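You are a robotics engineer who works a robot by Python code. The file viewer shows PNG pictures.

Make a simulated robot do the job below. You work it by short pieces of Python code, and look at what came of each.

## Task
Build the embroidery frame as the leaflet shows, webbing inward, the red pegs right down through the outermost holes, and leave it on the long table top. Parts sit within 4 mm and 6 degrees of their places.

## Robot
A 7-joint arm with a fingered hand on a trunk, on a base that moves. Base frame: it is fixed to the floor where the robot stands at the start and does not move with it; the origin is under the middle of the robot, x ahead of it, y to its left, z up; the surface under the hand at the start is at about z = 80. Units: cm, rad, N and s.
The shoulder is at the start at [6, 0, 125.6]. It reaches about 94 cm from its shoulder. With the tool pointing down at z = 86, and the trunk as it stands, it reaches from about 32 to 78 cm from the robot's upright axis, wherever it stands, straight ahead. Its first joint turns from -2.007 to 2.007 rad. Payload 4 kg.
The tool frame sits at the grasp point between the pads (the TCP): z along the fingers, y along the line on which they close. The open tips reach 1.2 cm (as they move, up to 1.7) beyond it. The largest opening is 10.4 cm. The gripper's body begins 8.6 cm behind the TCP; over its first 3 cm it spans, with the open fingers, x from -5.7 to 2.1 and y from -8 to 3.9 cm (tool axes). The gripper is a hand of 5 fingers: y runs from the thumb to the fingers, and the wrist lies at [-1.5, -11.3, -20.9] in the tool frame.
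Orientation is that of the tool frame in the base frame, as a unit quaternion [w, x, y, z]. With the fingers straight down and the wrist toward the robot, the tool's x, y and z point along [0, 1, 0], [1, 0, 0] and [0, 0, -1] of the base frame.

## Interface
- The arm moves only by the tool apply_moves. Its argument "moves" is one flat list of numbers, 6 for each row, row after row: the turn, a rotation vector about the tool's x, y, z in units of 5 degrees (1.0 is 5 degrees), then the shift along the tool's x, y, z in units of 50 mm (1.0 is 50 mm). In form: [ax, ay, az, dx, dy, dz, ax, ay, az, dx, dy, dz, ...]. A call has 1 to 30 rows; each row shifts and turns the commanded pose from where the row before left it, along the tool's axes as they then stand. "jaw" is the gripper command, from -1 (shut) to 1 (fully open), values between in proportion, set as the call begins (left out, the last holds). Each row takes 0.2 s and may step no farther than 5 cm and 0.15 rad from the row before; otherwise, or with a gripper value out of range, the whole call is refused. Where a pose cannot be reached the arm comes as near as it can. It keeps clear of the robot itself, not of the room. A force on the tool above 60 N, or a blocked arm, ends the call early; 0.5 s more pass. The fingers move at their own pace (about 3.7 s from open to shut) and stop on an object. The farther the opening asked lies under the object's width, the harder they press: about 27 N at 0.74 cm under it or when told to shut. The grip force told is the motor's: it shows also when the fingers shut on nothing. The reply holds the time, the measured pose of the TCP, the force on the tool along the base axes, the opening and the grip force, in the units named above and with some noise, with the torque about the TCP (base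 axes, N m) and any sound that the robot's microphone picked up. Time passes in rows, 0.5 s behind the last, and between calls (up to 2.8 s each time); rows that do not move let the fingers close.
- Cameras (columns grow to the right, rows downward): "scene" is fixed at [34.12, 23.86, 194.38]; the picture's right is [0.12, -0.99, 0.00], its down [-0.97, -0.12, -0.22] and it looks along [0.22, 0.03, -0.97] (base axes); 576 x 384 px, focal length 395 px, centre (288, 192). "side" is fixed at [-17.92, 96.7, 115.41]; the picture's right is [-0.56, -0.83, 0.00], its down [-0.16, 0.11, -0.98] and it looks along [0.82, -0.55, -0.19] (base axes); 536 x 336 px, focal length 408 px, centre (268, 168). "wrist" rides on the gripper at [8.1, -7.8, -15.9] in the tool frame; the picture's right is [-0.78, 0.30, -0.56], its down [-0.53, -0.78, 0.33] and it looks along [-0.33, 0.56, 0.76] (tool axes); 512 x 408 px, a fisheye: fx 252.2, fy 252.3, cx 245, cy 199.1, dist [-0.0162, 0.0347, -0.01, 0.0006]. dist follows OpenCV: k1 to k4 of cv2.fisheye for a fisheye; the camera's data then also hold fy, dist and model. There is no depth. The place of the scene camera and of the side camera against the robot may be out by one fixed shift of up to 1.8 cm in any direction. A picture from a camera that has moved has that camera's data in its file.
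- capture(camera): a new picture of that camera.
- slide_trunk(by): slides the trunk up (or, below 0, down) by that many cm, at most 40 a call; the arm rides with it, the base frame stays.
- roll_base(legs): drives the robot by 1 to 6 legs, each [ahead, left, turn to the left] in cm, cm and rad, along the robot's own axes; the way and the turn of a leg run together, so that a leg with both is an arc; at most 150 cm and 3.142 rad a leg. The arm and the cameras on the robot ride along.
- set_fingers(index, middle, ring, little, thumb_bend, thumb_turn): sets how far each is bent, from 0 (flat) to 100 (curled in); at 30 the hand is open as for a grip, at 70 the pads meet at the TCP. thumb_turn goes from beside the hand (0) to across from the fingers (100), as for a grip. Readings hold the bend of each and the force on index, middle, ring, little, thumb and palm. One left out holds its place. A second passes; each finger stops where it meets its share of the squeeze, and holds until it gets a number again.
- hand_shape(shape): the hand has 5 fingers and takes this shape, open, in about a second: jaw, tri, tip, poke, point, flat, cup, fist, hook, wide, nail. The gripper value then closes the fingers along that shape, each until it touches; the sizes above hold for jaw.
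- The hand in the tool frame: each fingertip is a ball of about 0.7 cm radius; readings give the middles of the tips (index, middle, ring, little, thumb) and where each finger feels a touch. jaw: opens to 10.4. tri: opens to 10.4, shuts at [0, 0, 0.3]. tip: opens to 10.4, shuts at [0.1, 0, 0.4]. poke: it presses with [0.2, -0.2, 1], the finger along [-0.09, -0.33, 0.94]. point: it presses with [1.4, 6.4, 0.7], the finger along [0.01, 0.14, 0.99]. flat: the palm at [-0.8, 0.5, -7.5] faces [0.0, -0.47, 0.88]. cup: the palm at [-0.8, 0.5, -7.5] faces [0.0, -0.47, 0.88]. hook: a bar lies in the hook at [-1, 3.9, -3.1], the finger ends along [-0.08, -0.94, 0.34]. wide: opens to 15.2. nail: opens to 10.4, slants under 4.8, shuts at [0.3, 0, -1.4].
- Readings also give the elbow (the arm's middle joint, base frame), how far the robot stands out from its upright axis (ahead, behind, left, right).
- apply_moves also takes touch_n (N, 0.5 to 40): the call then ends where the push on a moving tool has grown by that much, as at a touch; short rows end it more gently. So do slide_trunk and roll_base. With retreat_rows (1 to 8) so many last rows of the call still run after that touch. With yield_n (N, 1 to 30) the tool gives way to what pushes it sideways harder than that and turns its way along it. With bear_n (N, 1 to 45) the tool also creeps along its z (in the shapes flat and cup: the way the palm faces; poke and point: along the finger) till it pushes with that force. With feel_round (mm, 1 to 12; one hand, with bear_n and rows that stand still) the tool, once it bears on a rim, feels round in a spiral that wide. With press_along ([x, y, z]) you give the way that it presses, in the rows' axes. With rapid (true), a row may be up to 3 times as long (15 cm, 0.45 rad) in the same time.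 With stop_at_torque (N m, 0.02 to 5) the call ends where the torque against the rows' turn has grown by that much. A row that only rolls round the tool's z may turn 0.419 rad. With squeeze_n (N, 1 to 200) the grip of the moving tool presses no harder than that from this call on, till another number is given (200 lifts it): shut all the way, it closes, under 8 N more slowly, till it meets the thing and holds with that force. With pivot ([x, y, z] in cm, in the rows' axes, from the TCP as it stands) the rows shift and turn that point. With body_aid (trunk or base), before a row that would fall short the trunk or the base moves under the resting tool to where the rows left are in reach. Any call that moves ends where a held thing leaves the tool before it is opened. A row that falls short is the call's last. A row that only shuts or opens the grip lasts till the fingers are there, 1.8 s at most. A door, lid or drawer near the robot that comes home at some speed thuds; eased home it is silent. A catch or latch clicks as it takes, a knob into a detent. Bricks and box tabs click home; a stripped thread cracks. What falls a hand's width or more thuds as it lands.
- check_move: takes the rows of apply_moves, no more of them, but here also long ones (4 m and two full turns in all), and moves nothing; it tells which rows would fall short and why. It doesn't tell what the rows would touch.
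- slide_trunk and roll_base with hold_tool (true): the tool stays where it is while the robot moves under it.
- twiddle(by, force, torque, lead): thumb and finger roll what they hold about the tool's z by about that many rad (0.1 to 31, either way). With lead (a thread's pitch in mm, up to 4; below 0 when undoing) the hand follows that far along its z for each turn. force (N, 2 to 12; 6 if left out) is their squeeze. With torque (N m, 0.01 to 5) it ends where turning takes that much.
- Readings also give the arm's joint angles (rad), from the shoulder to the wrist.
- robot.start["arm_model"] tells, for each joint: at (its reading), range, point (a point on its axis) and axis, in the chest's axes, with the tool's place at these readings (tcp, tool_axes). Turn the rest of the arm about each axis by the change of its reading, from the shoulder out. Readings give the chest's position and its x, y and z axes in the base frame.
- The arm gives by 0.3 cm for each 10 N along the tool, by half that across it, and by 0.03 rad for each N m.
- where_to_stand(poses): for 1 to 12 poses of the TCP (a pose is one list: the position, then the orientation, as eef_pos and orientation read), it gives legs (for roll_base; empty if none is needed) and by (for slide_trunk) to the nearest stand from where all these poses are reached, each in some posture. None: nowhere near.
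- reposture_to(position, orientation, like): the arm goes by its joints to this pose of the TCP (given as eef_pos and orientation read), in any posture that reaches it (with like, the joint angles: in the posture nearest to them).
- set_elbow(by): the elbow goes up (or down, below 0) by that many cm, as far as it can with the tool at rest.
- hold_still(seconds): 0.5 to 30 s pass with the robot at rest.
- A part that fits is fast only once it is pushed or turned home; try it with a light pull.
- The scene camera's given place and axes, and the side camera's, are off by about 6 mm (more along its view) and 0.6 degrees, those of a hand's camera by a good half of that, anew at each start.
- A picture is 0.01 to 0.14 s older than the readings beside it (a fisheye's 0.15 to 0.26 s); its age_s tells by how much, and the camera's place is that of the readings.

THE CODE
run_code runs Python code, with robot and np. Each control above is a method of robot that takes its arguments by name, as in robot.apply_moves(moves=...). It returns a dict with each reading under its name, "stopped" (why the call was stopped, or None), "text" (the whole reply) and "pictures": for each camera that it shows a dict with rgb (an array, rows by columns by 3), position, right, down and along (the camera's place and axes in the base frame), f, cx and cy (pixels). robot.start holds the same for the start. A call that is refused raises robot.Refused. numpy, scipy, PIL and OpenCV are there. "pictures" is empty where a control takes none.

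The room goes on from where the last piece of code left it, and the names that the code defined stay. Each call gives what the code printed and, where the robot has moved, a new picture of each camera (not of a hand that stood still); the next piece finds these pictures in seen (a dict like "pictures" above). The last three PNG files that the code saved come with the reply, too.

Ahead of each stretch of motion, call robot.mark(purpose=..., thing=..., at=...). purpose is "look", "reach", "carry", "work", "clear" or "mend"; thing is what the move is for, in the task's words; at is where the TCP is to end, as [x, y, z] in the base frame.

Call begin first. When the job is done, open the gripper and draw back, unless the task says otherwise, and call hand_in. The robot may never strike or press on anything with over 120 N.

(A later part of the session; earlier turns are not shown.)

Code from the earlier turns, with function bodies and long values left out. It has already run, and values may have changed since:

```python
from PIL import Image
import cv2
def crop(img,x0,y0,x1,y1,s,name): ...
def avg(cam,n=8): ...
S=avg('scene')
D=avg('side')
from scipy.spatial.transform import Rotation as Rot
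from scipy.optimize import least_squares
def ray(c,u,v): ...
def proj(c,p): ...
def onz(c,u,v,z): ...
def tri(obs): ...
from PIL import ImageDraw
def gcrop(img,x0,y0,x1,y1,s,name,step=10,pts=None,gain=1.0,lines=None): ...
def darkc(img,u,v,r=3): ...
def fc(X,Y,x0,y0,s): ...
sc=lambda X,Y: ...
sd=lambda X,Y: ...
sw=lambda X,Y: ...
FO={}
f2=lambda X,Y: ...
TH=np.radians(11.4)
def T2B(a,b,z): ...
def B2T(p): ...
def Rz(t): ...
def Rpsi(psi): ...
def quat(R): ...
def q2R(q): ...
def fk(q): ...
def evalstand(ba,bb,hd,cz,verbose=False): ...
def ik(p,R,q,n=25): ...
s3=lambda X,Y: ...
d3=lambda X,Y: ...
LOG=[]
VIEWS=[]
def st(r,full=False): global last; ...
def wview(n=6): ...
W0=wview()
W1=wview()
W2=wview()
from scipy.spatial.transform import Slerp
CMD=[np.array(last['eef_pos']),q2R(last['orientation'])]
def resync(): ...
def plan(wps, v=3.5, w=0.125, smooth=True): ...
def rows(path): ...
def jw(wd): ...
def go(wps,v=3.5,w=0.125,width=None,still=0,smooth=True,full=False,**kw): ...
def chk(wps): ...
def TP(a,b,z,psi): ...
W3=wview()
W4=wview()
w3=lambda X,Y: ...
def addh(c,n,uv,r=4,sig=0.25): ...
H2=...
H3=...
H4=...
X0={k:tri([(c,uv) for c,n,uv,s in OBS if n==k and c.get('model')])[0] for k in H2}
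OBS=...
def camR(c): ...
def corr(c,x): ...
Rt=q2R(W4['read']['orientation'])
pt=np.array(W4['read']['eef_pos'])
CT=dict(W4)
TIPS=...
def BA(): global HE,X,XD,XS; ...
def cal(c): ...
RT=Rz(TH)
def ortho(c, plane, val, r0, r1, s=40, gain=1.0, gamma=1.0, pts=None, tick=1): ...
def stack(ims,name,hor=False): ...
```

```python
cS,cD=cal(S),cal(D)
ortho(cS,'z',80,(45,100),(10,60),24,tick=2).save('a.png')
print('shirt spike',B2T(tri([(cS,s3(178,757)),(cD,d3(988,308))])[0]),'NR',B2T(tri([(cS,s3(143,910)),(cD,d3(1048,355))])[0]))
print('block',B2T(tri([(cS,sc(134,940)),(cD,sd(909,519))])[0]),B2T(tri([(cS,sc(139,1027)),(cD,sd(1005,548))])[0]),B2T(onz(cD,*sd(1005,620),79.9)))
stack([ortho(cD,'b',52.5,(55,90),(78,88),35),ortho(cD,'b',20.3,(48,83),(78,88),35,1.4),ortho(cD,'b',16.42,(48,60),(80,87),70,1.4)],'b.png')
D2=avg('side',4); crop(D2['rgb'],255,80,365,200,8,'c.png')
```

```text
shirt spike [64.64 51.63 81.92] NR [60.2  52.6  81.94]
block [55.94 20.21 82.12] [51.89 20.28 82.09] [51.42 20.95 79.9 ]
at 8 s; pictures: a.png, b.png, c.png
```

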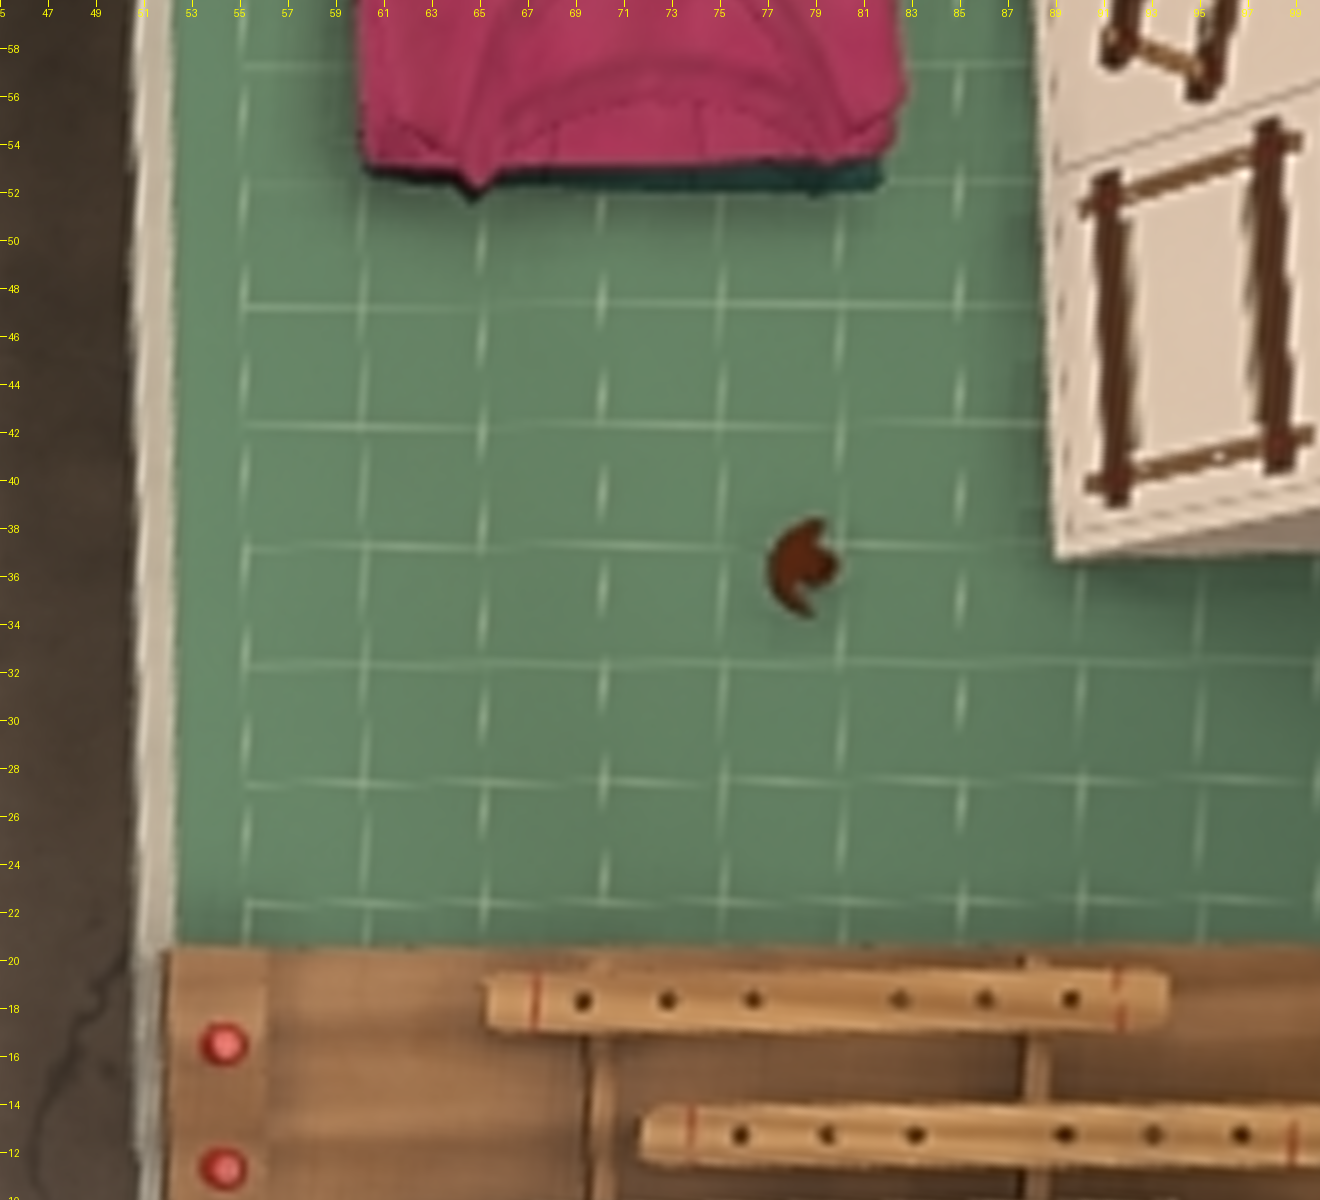

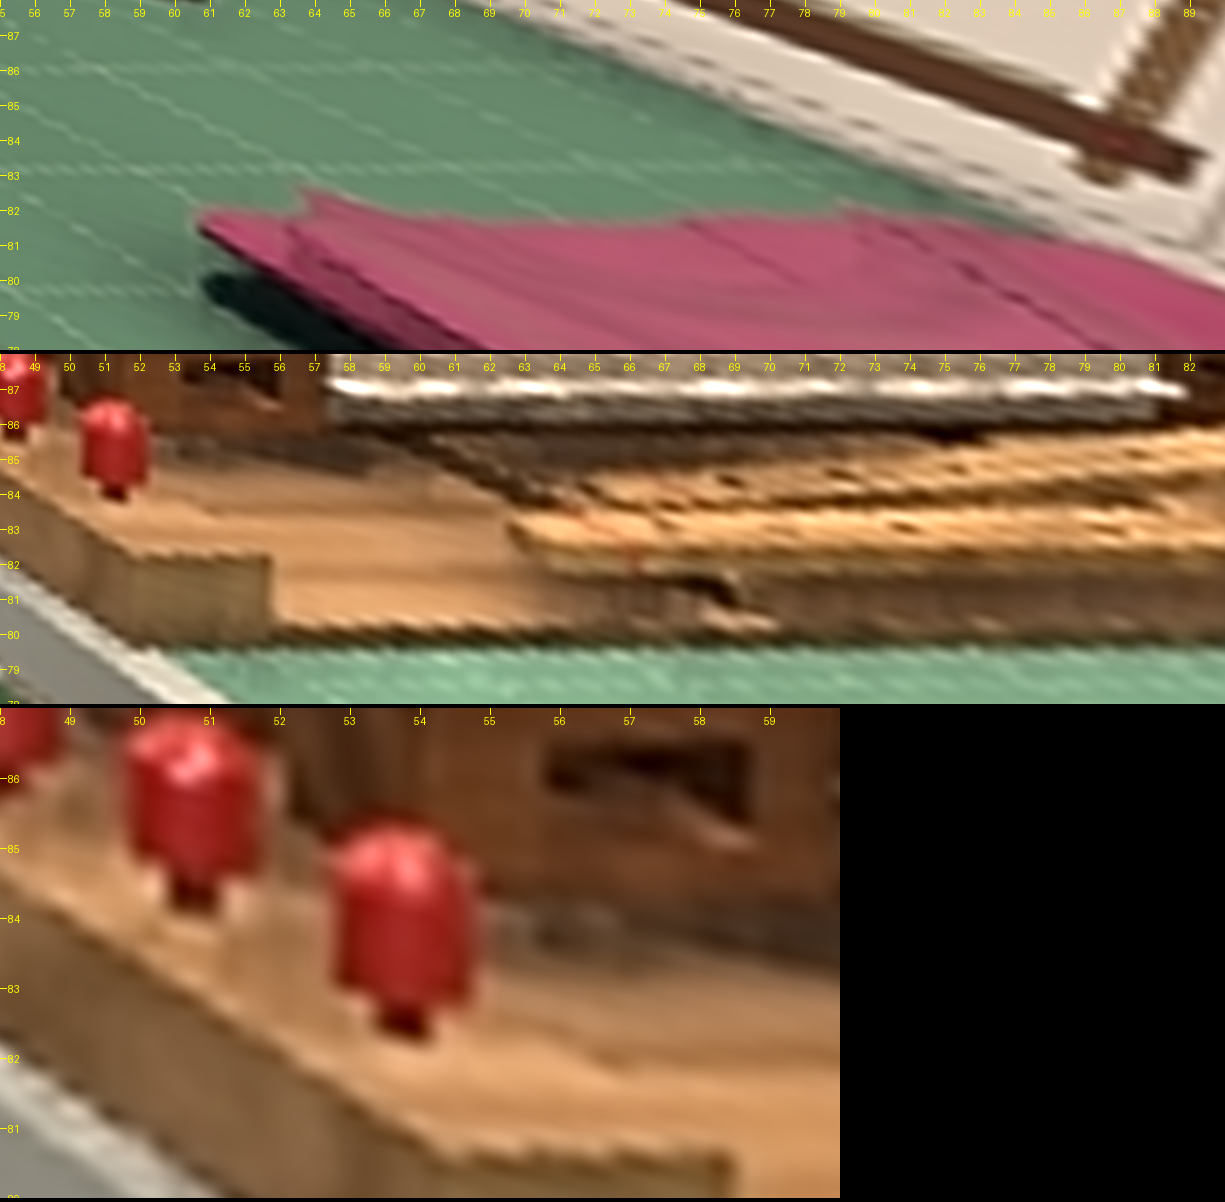

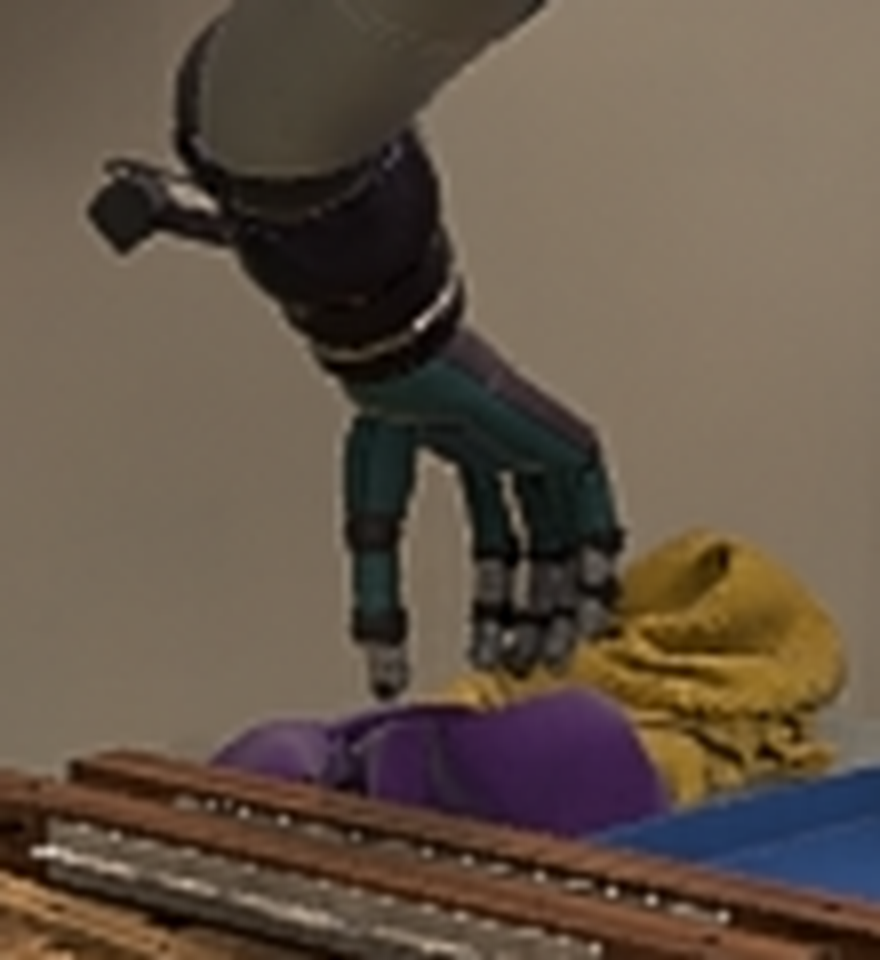

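```python
robot.mark(purpose='reach',thing='first roller',at=list(T2B(78.95,0.15,84.4)))
st(robot.hand_shape(shape='tri'),True)
go([TP(78.95,0.15,86.6,-89.8)],v=0.8,width=4.8,full=True)
W5=wview(); crop(W5['rgb'],0,0,512,408,3,'a.png')
c=cal(W5)
for k in ('r2f','r1f'):
    uv=proj(c,X[k]); print(k,uv)
ortho(c,'z',84.92,(66,102),(-6,11),40,1.3).save('b.png')
D2=avg('side',4); crop(D2['rgb'],255,100,365,220,8,'c.png')
```

```text
t 9.3 T [79.46  0.71 91.95] psi,ra,rb [-89.81  -0.19   0.36] F [-0.78  0.16 -0.3 ] M [ 0.02 -0.02  0.02] w 9.86 g 0.1 stop None
clock: 9.3
eef_pos: [77.75, 16.4, 91.95]
orientation: [0.002, 0.995, 0.101, -0.003]
ft_force: [-0.8, 0.0, -0.3]
ft_torque: [0.02, -0.02, 0.02]
width: 9.86
finger_force: 0.1
shape: tri
bend: [31.0, 30.0, 93.0, 93.0, 33.0, 98.0]
finger forces: [0.0, 0.0, 0.1, 0.0, 0.1, 0.0]
fingertips: [[0.75, 5.6, 0.45], [-0.91, 5.87, 0.45], [-2.47, -0.72, -5.36], [-3.67, -0.94, -5.69], [-0.03, -5.84, 0.16]]
joint angles: [-0.511, 1.485, -1.288, 1.295, 0.792, 0.991, 1.178]
elbow: [43.39, 41.76, 121.34]
trunk travel left (down, up): [-76.6, 22.4]
robot x, y, heading: [13.51, 14.24, 0.306]
stands out: [67.1, 27.6, 27.6, 27.6]
chest position: [13.7, 14.73, 118.59]
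chest axes: [[0.9538, 0.3005, -0.0021], [-0.3005, 0.9538, -0.0009], [0.0017, 0.0015, 1.0]]
t 11.4 T [78.83  0.02 86.63] psi,ra,rb [-89.81  -0.19   0.36] F [-0.47 -0.82  0.9 ] M [-0.03  0.01 -0.03] w 4.64 g 0.1 stop None
clock: 11.4
eef_pos: [77.27, 15.6, 86.63]
orientation: [0.002, 0.995, 0.101, -0.003]
ft_force: [-0.3, -0.9, 0.9]
ft_torque: [-0.03, 0.0, -0.03]
width: 4.64
finger_force: 0.1
shape: tri
bend: [52.0, 52.0, 95.0, 96.0, 53.0, 100.0]
finger forces: [0.0, 0.1, 0.0, 0.1, 0.1, 0.0]
fingertips: [[0.94, 3.11, 0.4], [-0.71, 3.05, 0.35], [-2.54, -0.8, -5.54], [-3.65, -0.77, -6.28], [-0.04, -3.24, 0.26]]
joint angles: [-0.492, 1.576, -1.241, 1.279, 0.841, 0.923, 1.208]
elbow: [43.76, 41.29, 118.6]
joints allow a turn about the tool's z of: [1.571, -4.014]
trunk travel left (down, up): [-76.6, 22.4]
robot x, y, heading: [13.51, 14.24, 0.306]
stands out: [66.6, 27.6, 27.6, 27.6]
chest position: [13.72, 14.67, 118.65]
chest axes: [[0.9538, 0.3005, -0.0021], [-0.3005, 0.9538, -0.0009], [0.0017, 0.0015, 1.0]]
   err [-0.12 -0.13  0.03] [-0.19  0.36 -0.01]
r2f [ 56.53 135.16]
r1f [ -6.08 203.69]
at 11 s; pictures: scene, wrist, side, a.png, b.png, c.png
```

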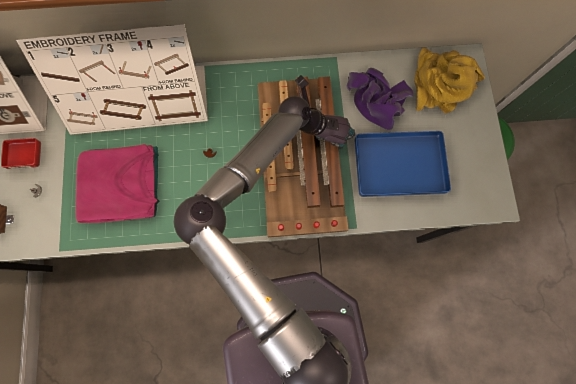

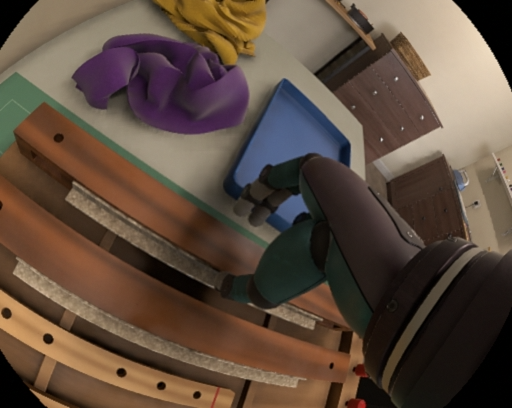

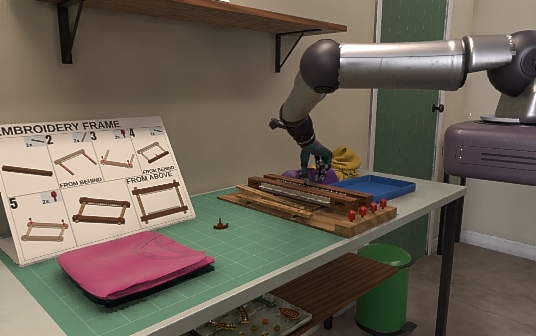

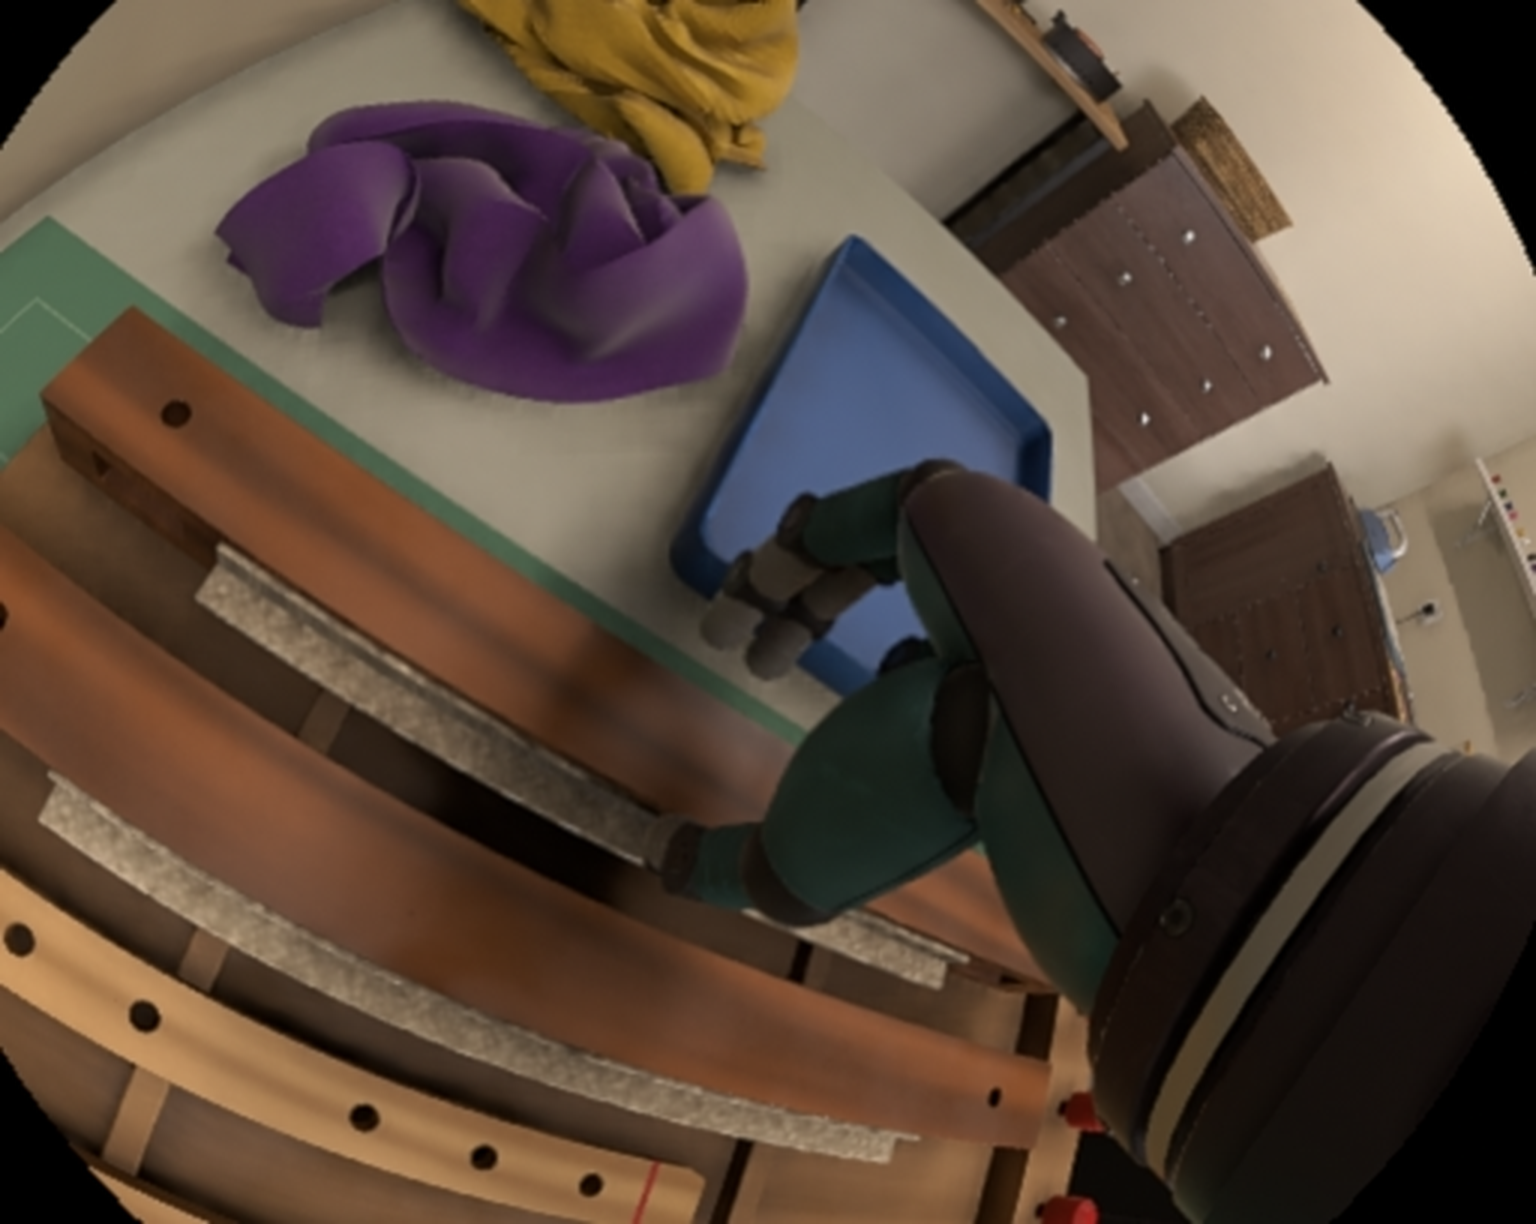

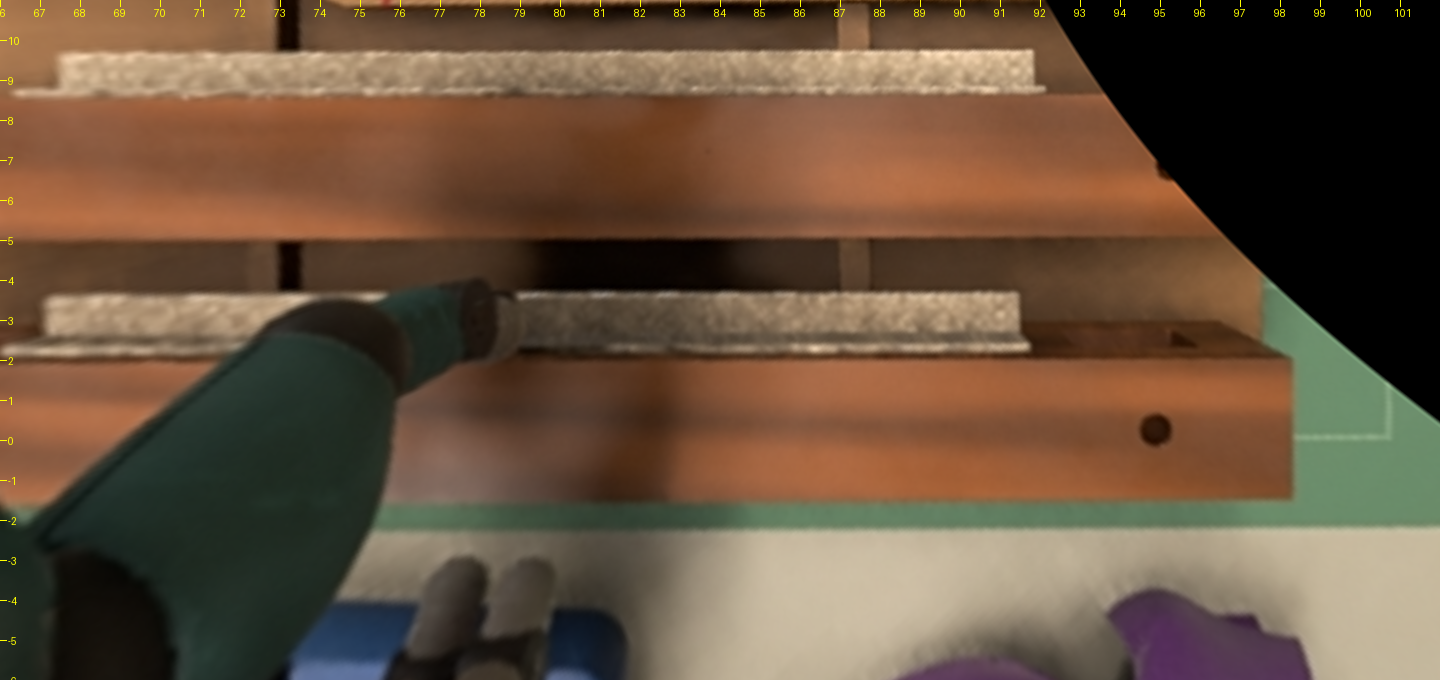

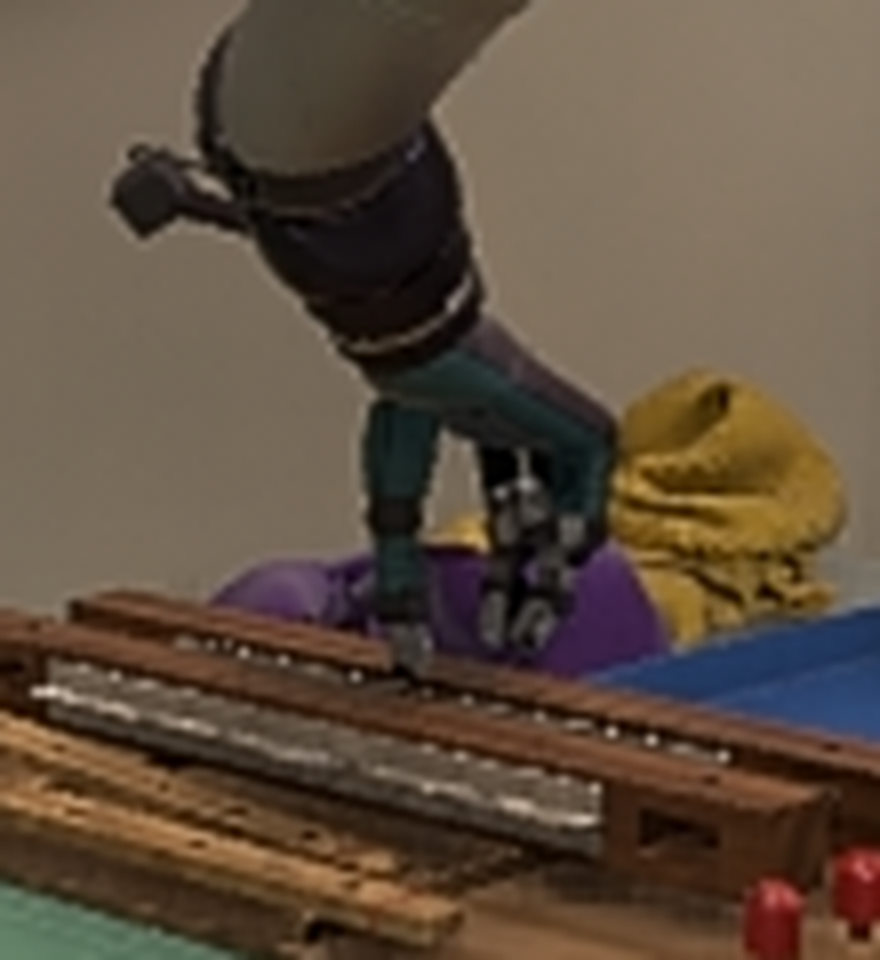

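```python
W0['read']={k:robot.start[k] for k in ('eef_pos','orientation')}
Ws=[W0,W1,W2,W3,W4,W5]
for c in Ws:
    if 'raw' not in c: c['raw']={k:np.array(c[k]) for k in ('position','right','down','along')}
pc=[];Rc=[]
for c in Ws:
    R=q2R(c['read']['orientation']); pc.append(R.T@(c['raw']['position']-np.array(c['read']['eef_pos']))); Rc.append(R.T@camR(c['raw']))
PC=np.mean(pc,0); RCm=Rot.from_matrix(Rc).mean().as_matrix()
for a_,b_ in zip(pc,Rc): print(a_-PC,np.degrees(Rot.from_matrix(RCm.T@b_).as_rotvec()))
def fromread(c):
    R=q2R(c['read']['orientation']); c['position']=np.array(c['read']['eef_pos'])+R@PC; c['right'],c['down'],c['along']=(R@RCm).T; return c
for c in Ws: fromread(c)
CT['position']=PC; CT['right'],CT['down'],CT['along']=RCm.T
for k,p in dict(r2f=(175,413),r1n=(994,1097),b2=(19,940),b3=(144,1017),b4=(364,1117),b5=(483,1157),b6=(590,1185)).items(): addh(W5,k,w3(*p),6 if k=='b2' else 7 if k!='r1n' else 5)
BA()
for k in X: print(k,B2T(X[k]))
```

```text
[ 0.01 -0.14  0.05] [0.06 0.15 0.04]
[ 0.08 -0.02 -0.1 ] [-0.08  0.07 -0.1 ]
[-0.13 -0.04 -0.01] [-0.07 -0.09 -0.1 ]
[ 0.04 -0.01  0.15] [ 0.03 -0.02  0.11]
[ 0.04  0.1  -0.12] [ 0.07  0.01 -0.02]
[-0.03  0.12  0.03] [-0.01 -0.12  0.06]
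rms 0.15 max 0.53 matNR
rms 0.14 max 0.49 p3
rms 0.19 max 0.48 r2n
rms 0.14 max 0.38 matFR
rms 0.14 max 0.62 matFR
rms 0.14 max 0.36 matFR
rms 0.12 max 0.39 r1f
rms 0.06 max 0.16 r1n
tip [ 0.18 -0.72]
tip [-0.3  -0.39]
tip [-1.24  0.77]
tip [ 1.28 -0.97]
HE [ 0.03  0.01 -0.13] [-0.14  0.06  0.08] sd [0.08 0.08 0.14] [0.17 0.13 0.2 ] S [0.67 0.21 0.25] [ 0.23  0.11 -0.14] D [0.37 0.85 0.73] [-0.2   0.07 -0.03]
v [ 0.06  0.05 -0.17] [0.05 0.06 0.03]
v [0.   0.01 0.02] [-0.06  0.03  0.05]
v [-0.15 -0.06  0.08] [ 0.07 -0.06  0.11]
v [0.08 0.05 0.02] [ 0.07  0.03 -0.47]
v [ 0.02  0.03 -0.07] [-0.09 -0.    0.  ]
v [-0.01 -0.02 -0.06] [-0.02 -0.    0.  ]
pt sd [0.11 0.1  0.15]
a1 [88.65 18.5  82.44]
a2 [85.14 18.49 82.46]
a3 [81.63 18.48 82.48]
a4 [75.62 18.46 82.56]
a5 [72.12 18.45 82.55]
a6 [68.62 18.4  82.65]
b1 [95.33 12.95 83.03]
b2 [91.83 12.94 82.82]
b3 [88.35 12.96 82.52]
b4 [82.37 12.95 82.13]
b5 [78.86 12.95 81.93]
b6 [75.36 12.94 81.72]
leafBR [89.17 36.98 80.05]
matFR [108.09  -5.03  80.04]
matNR [52.44 -5.32 80.06]
p0 [53.69 16.64 85.43]
p1 [53.71 11.69 85.36]
p2 [53.76  6.73 85.35]
p3 [53.79  1.77 85.26]
r1f [95.53  7.11 85.26]
r1n [62.61  6.96 85.18]
r2f [95.18  0.35 85.15]
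r2n [62.19  0.21 85.18]
rackFL [100.66  20.76  80.52]
at 11 s; pictures: none, as the robot has not moved
```

```python
def wview(n=6):
    ps=[robot.capture(camera='wrist')['pictures']['wrist'] for i in range(n)]
    p=dict(ps[-1]); p['rgb']=np.mean([np.asarray(x['rgb'],float) for x in ps],0); p['read']=LOG[-1]
    p['raw']={k:np.array(p[k]) for k in ('position','right','down','along')}; fromread(p)
    VIEWS.append(p); return p
go([TP(78.8,0.35,84.55,-89.8)],v=0.5)
print(last['finger forces'])
go([],still=5,jaw=-1,full=True)
W6=wview(); crop(W6['rgb'],0,0,512,408,3,'a.png')
ortho(cal(W6),'z',85.17,(66,102),(-6,11),40,1.3).save('b.png')
```

```text
t 12.9 T [78.56  0.23 84.62] psi,ra,rb [-89.81  -0.21   0.25] F [ 0.51 -0.    1.2 ] M [ 0.04  0.04 -0.01] w 4.63 g 0.1 stop None
   err [-0.24 -0.12  0.07] [-0.21  0.25 -0.01]
[0.0, 0.0, 0.0, 0.0, 1.4, 0.0]
t 15.1 T [78.56  0.27 84.6 ] psi,ra,rb [-89.92   0.02   0.23] F [0.86 0.23 1.7 ] M [ 0.09  0.01 -0.05] w 2.8 g 27.3 stop None
clock: 15.1
eef_pos: [76.96, 15.79, 84.6]
orientation: [0.0, 0.995, 0.1, -0.002]
ft_force: [0.8, 0.4, 1.7]
mean force: [0.4, 0.43, 2.32]
ft_torque: [0.09, 0.03, -0.05]
width: 2.8
finger_force: 27.3
shape: tri
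bend: [58.0, 58.0, 100.0, 100.0, 56.0, 100.0]
finger forces: [11.3, 12.9, 0.1, 0.0, 25.8, 0.0]
fingertips: [[0.82, 2.34, 0.35], [-0.87, 2.38, 0.39], [-2.51, -0.65, -6.37], [-3.61, -0.74, -7.05], [-0.06, -2.88, 0.33]]
touch: [[0.86, 1.82, 0.48], [-0.97, 1.79, 0.41], -, -, [-0.5, -2.99, 1.03]]
joint angles: [-0.49, 1.604, -1.22, 1.269, 0.85, 0.904, 1.23]
elbow: [43.91, 41.46, 117.4]
joints allow a turn about the tool's z of: [1.571, -4.014]
trunk travel left (down, up): [-76.6, 22.4]
robot x, y, heading: [13.51, 14.24, 0.306]
stands out: [66.4, 27.6, 27.6, 27.6]
chest position: [13.71, 14.68, 118.65]
chest axes: [[0.9538, 0.3005, -0.002], [-0.3005, 0.9538, -0.001], [0.0016, 0.0015, 1.0]]
   err [-0.24 -0.08  0.05] [ 0.02  0.23 -0.12]
at 15 s; pictures: scene, wrist, side, a.png, b.png
```

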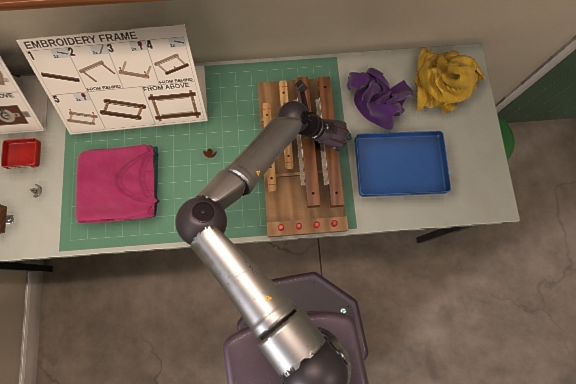

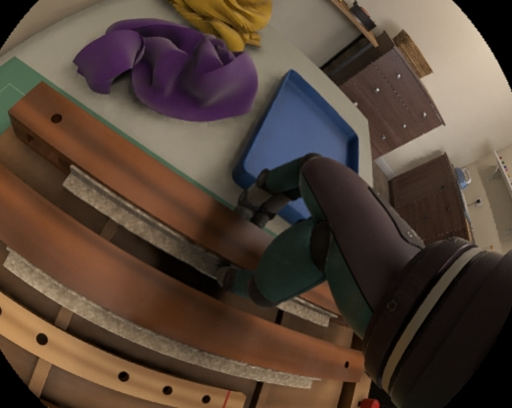

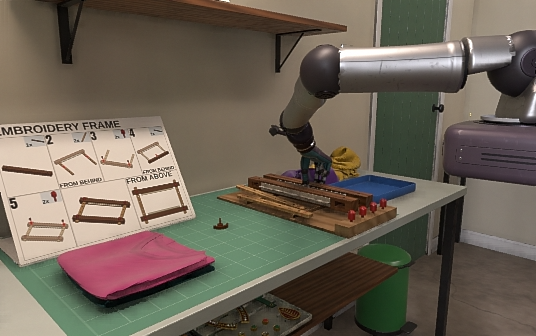

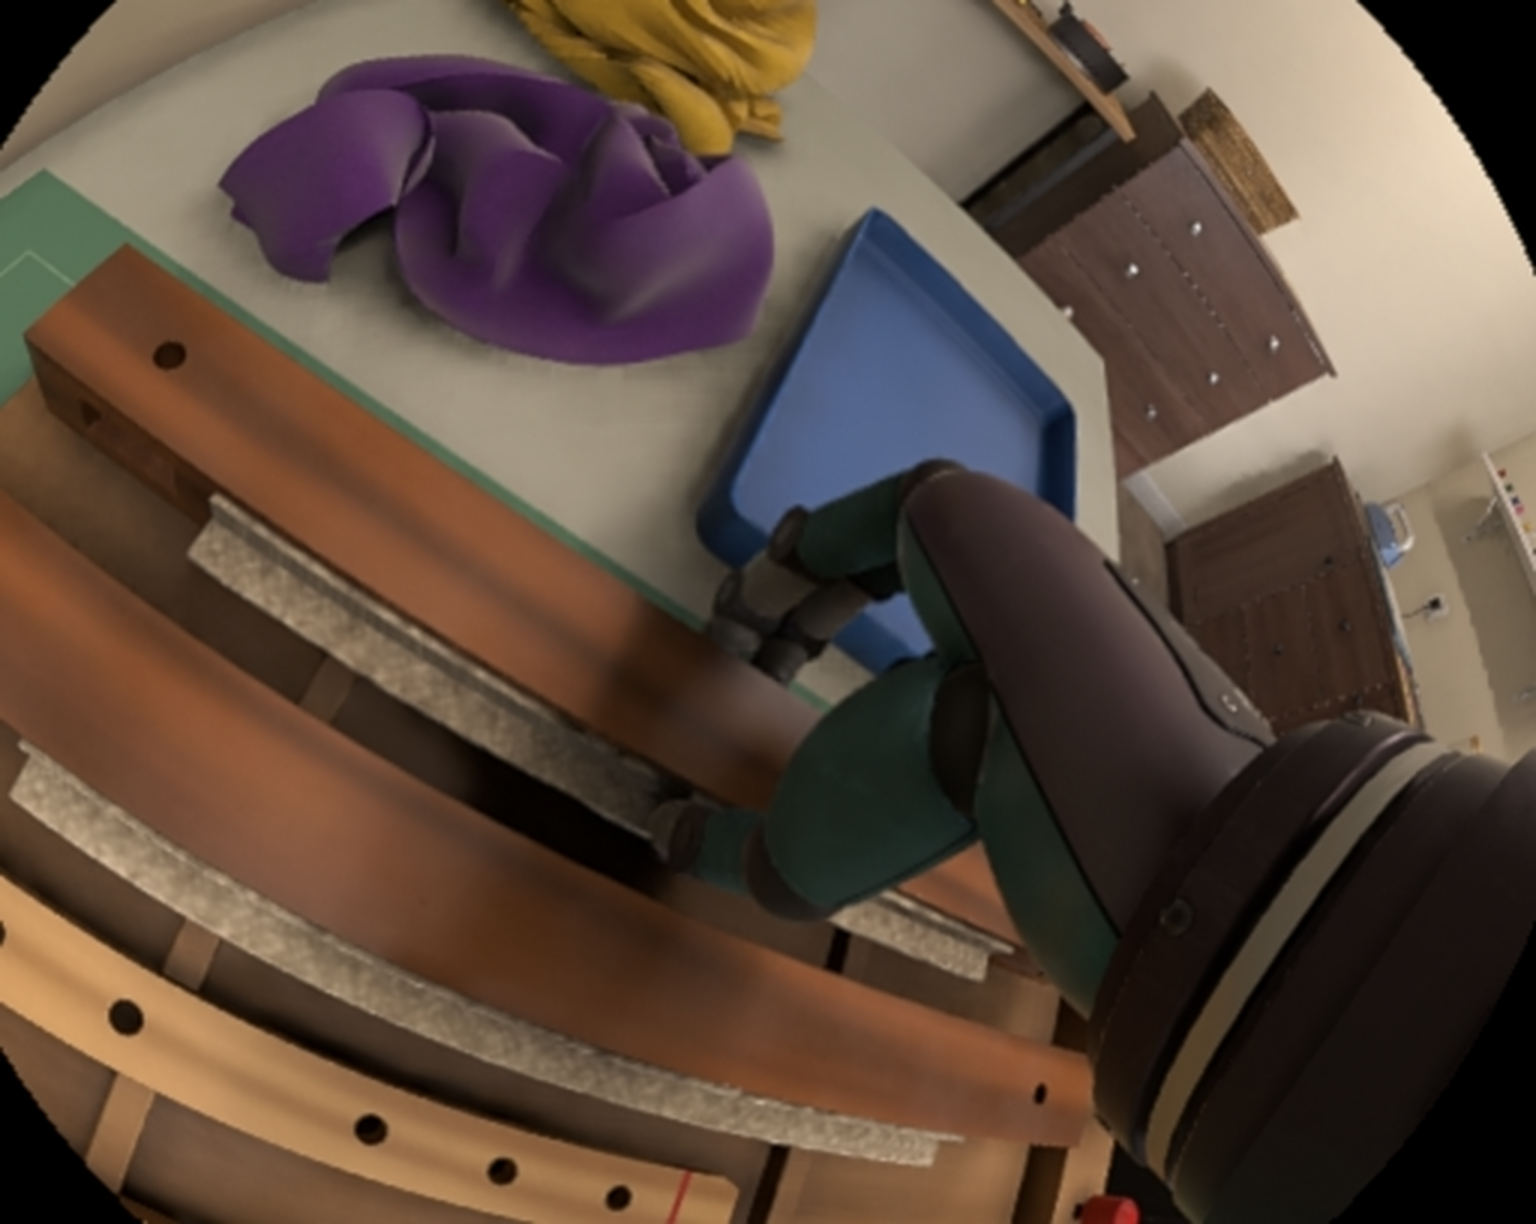

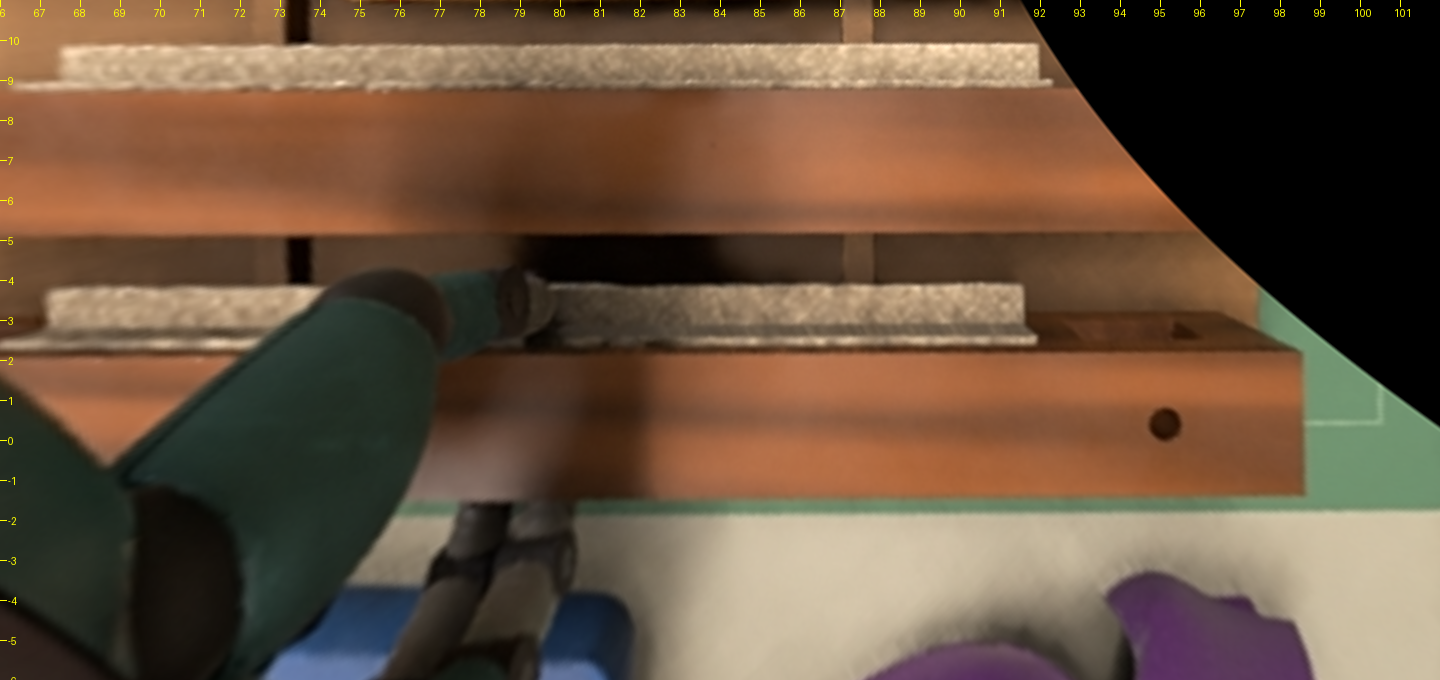

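```python
robot.mark(purpose='carry',thing='first roller',at=list(T2B(67.9,49,82.9)))
go([TP(78.8,0.35,89,-89.8)],v=1.2,still=0)
W7=wview(3); uv6=darkc(W6['rgb'],*w3(169,355),7); uv7=darkc(W7['rgb'],*uv6,8); print(uv6,uv7,last['finger forces'])
if np.linalg.norm(uv7-uv6)<6 and last['finger forces'][4]>10:
    go([TP(76,6,93,-75),TP(69,28,93,0)],v=3,w=0.12)
    W8=wview()
    go([TP(67.7,45,90,78),TP(67.8,48.8,85.5,90)],v=3,w=0.12,still=2,full=True)
    W9=wview(); crop(W9['rgb'],0,0,512,408,3,'a.png')
    S2=avg('scene',4); ortho(cal(S2),'z',86.05,(42,97),(15,65),22,tick=2).save('b.png')
    D2=avg('side',4); crop(D2['rgb'],100,170,330,310,6,'c.png')
```

```text
t 16.7 T [78.69  0.4  89.11] psi,ra,rb [-89.81  -0.21   0.25] F [-0.9   0.08 -3.5 ] M [-0.01  0.02  0.04] w 2.75 g 27.3 stop None
   err [-0.11  0.05  0.11] [-0.21  0.25 -0.01]
[ 56.2  117.89] [ 51.28 125.51] [10.3, 13.8, 0.0, 0.0, 25.4, 0.0]
at 17 s; pictures: scene, wrist, side
```

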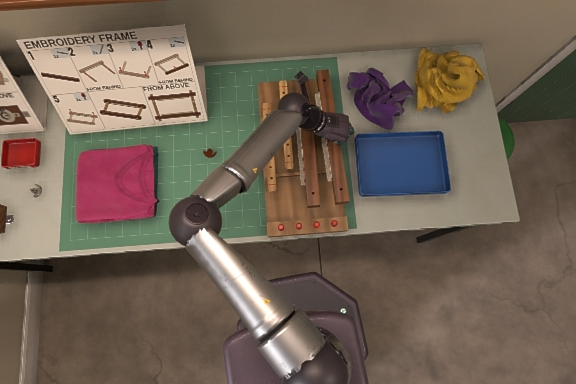

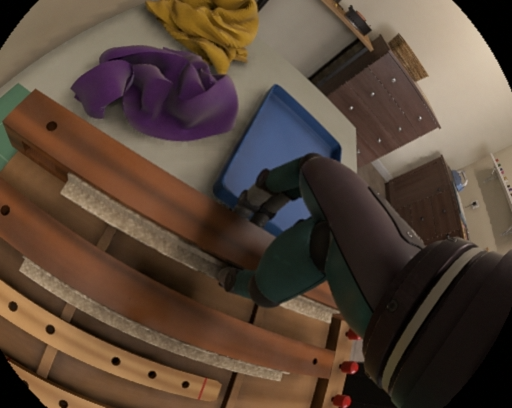

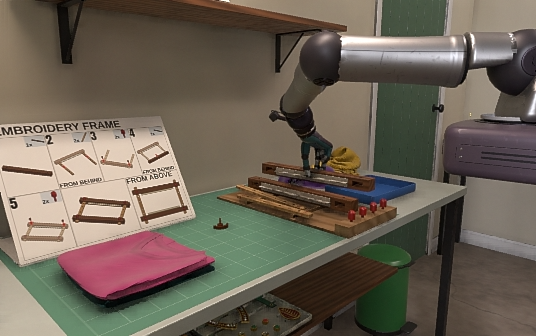

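```python
from scipy.ndimage import map_coordinates, gaussian_filter1d
def samp(img,uv): return np.stack([map_coordinates(img[...,k],[uv[...,1],uv[...,0]],order=1,mode='nearest') for k in range(3)],-1)
def poseT(x): return T2B(*x[:3]), RT@Rot.from_euler('ZYX',x[3:6],degrees=True).as_matrix()  # yaw,pitch,roll
def xf(x,P): p,R=poseT(x); return np.asarray(P,float)@R.T+p
def findedges(c,x,segs,rng,ds=0.5,thr=3.0):
    Ps=[];Us=[];Ns=[]
    for A,B in segs:
        A=np.array(A,float);B=np.array(B,float); n=max(2,int(np.linalg.norm(B-A)/ds)); t=(np.arange(n)+.5)/n
        Pm=A+(B-A)*t[:,None]; uv=proj(c,xf(x,Pm)); d=proj(c,xf(x,Pm+(B-A)*1e-3))-uv; d/=np.linalg.norm(d,axis=1)[:,None]; nn=np.stack([-d[:,1],d[:,0]],1)
        s=np.arange(-rng-1.5,rng+1.51,0.125)
        pr=np.mean([samp(c['rgb'],uv[:,None]+nn[:,None]*s[None,:,None]+d[:,None]*k) for k in (-1,0,1)],0)
        g=np.linalg.norm(gaussian_filter1d(pr,4,axis=1,order=1),axis=2)*8
        g2=g*(np.abs(s)<=rng)*np.exp(-0.5*(s/(1.2*rng))**2); i=g2.argmax(1)
        for k in range(n):
            j=i[k]
            while 0<j<len(s)-1 and max(g[k,j-1],g[k,j+1])>g[k,j]: j+=1 if g[k,j+1]>g[k,j-1] else -1
            if g[k,j]>thr and abs(s[j])<=rng and pr[k].sum(1).min()>3: Ps.append(Pm[k]); Us.append(uv[k]+nn[k]*s[j]); Ns.append(nn[k])
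    return np.array(Ps).reshape(-1,3),np.array(Us).reshape(-1,2),np.array(Ns).reshape(-1,2)
def fit(x0,items,sig=(2,2,2,10,10,10),rngs=(4,2.5,1.5),verbose=True):
    # items: (camera, segments, [(model point, uv)], weight)
    x0=np.array(x0,float); x=x0.copy(); sig=np.array(sig,float)
    for rng in rngs:
        E=[findedges(c,x,sg,rng) if sg and rng else None for c,sg,pts,wt in items]
        def res(x):
            o=[(x-x0)/sig]
            for (c,sg,pts,wt),e in zip(items,E):
                if e is not None and len(e[0]): o.append(((proj(c,xf(x,e[0]))-e[1])*e[2]).sum(1)/0.8*wt)
                for Pm,uv in pts: o.append((proj(c,xf(x,Pm))-uv)/0.25*wt)
            return np.concatenate(o)
        s=least_squares(res,x,loss='soft_l1' if rng else 'linear',f_scale=0.7); x=s.x
    if verbose: print('fit',x,'sd',np.sqrt(np.diag(np.linalg.inv(s.jac.T@s.jac))),'n',len(s.fun),'rms',np.sqrt((s.fun[6:]**2).mean()).round(2))
    return x
def lines(c,x,segs): return [proj(c,xf(x,np.linspace(A,B,20))) for A,B in segs]
# roller model: origin top centre, webbing on +y
RW=1.8; RH=3.4; RL=20.0
RTOP=[((-RL,RW,0),(RL,RW,0)),((-RL,-RW,0),(RL,-RW,0)),((RL,-RW,0),(RL,RW,0)),((-RL,-RW,0),(-RL,RW,0))]
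RALL=RTOP+[((-RL,RW,-RH),(RL,RW,-RH)),((RL,RW,0),(RL,RW,-RH)),((-RL,RW,0),(-RL,RW,-RH)),((-RL,-RW,0),(-RL,-RW,-RH)),((-RL,RW,-RH),(-RL,-RW,-RH))]
S2=cal(avg('scene',6)); D2=cal(avg('side',6)); c=cal(wview())
pts_s=[((16.5,0,0),darkc(S2['rgb'],323,80,2)),((-16.5,0,0),darkc(S2['rgb'],340,189,2))]
x=fit([78.8,0.3,89.65,2.5,0,0],[(c,[((4,-RW,0),(RL,-RW,0)),((13.5,RW,0),(RL,RW,0)),RTOP[2]],[((16.5,0,0),darkc(c['rgb'],*uv7,8))],1),(S2,None,pts_s,1)],sig=(1,1,.3,10,10,5))
gcrop(c['rgb'],0,60,380,380,3.5,'a.png',20,lines=lines(c,x,RALL)); gcrop(D2['rgb'],245,140,395,220,9,'b.png',lines=lines(D2,x,RALL))
st(robot.hold_still(seconds=0.5),True) if False else print(LOG[-1]['text'])
```

```text
fit [78.78  0.33 89.5   2.64  0.51 -1.  ] sd [0.08 0.06 0.15 0.15 0.33 1.17] n 63 rms 0.37
clock: 16.7
eef_pos: [77.06, 15.95, 89.11]
orientation: [0.002, 0.995, 0.101, -0.002]
ft_force: [-0.9, -0.1, -3.5]
ft_torque: [-0.01, 0.02, 0.04]
width: 2.75
finger_force: 27.3
shape: tri
bend: [59.0, 58.0, 100.0, 100.0, 57.0, 100.0]
finger forces: [10.3, 13.8, 0.0, 0.0, 25.4, 0.0]
fingertips: [[0.84, 2.12, 0.29], [-0.87, 2.38, 0.39], [-2.48, -0.42, -6.55], [-3.69, -0.56, -6.97], [-0.07, -2.74, 0.22]]
touch: [[0.91, 1.82, 0.43], [-0.87, 1.86, 0.39], -, -, [-0.77, -3.01, 1.11]]
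joint angles: [-0.511, 1.539, -1.264, 1.311, 0.836, 0.944, 1.182]
elbow: [43.26, 41.74, 120.08]
joints allow a turn about the tool's z of: [1.745, -4.363]
trunk travel left (down, up): [-76.6, 22.4]
robot x, y, heading: [13.51, 14.24, 0.306]
stands out: [66.4, 27.6, 27.6, 27.6]
chest position: [13.8, 14.71, 118.88]
chest axes: [[0.9538, 0.3005, -0.0023], [-0.3005, 0.9538, -0.0009], [0.002, 0.0015, 1.0]]
at 17 s; pictures: a.png, b.png
```

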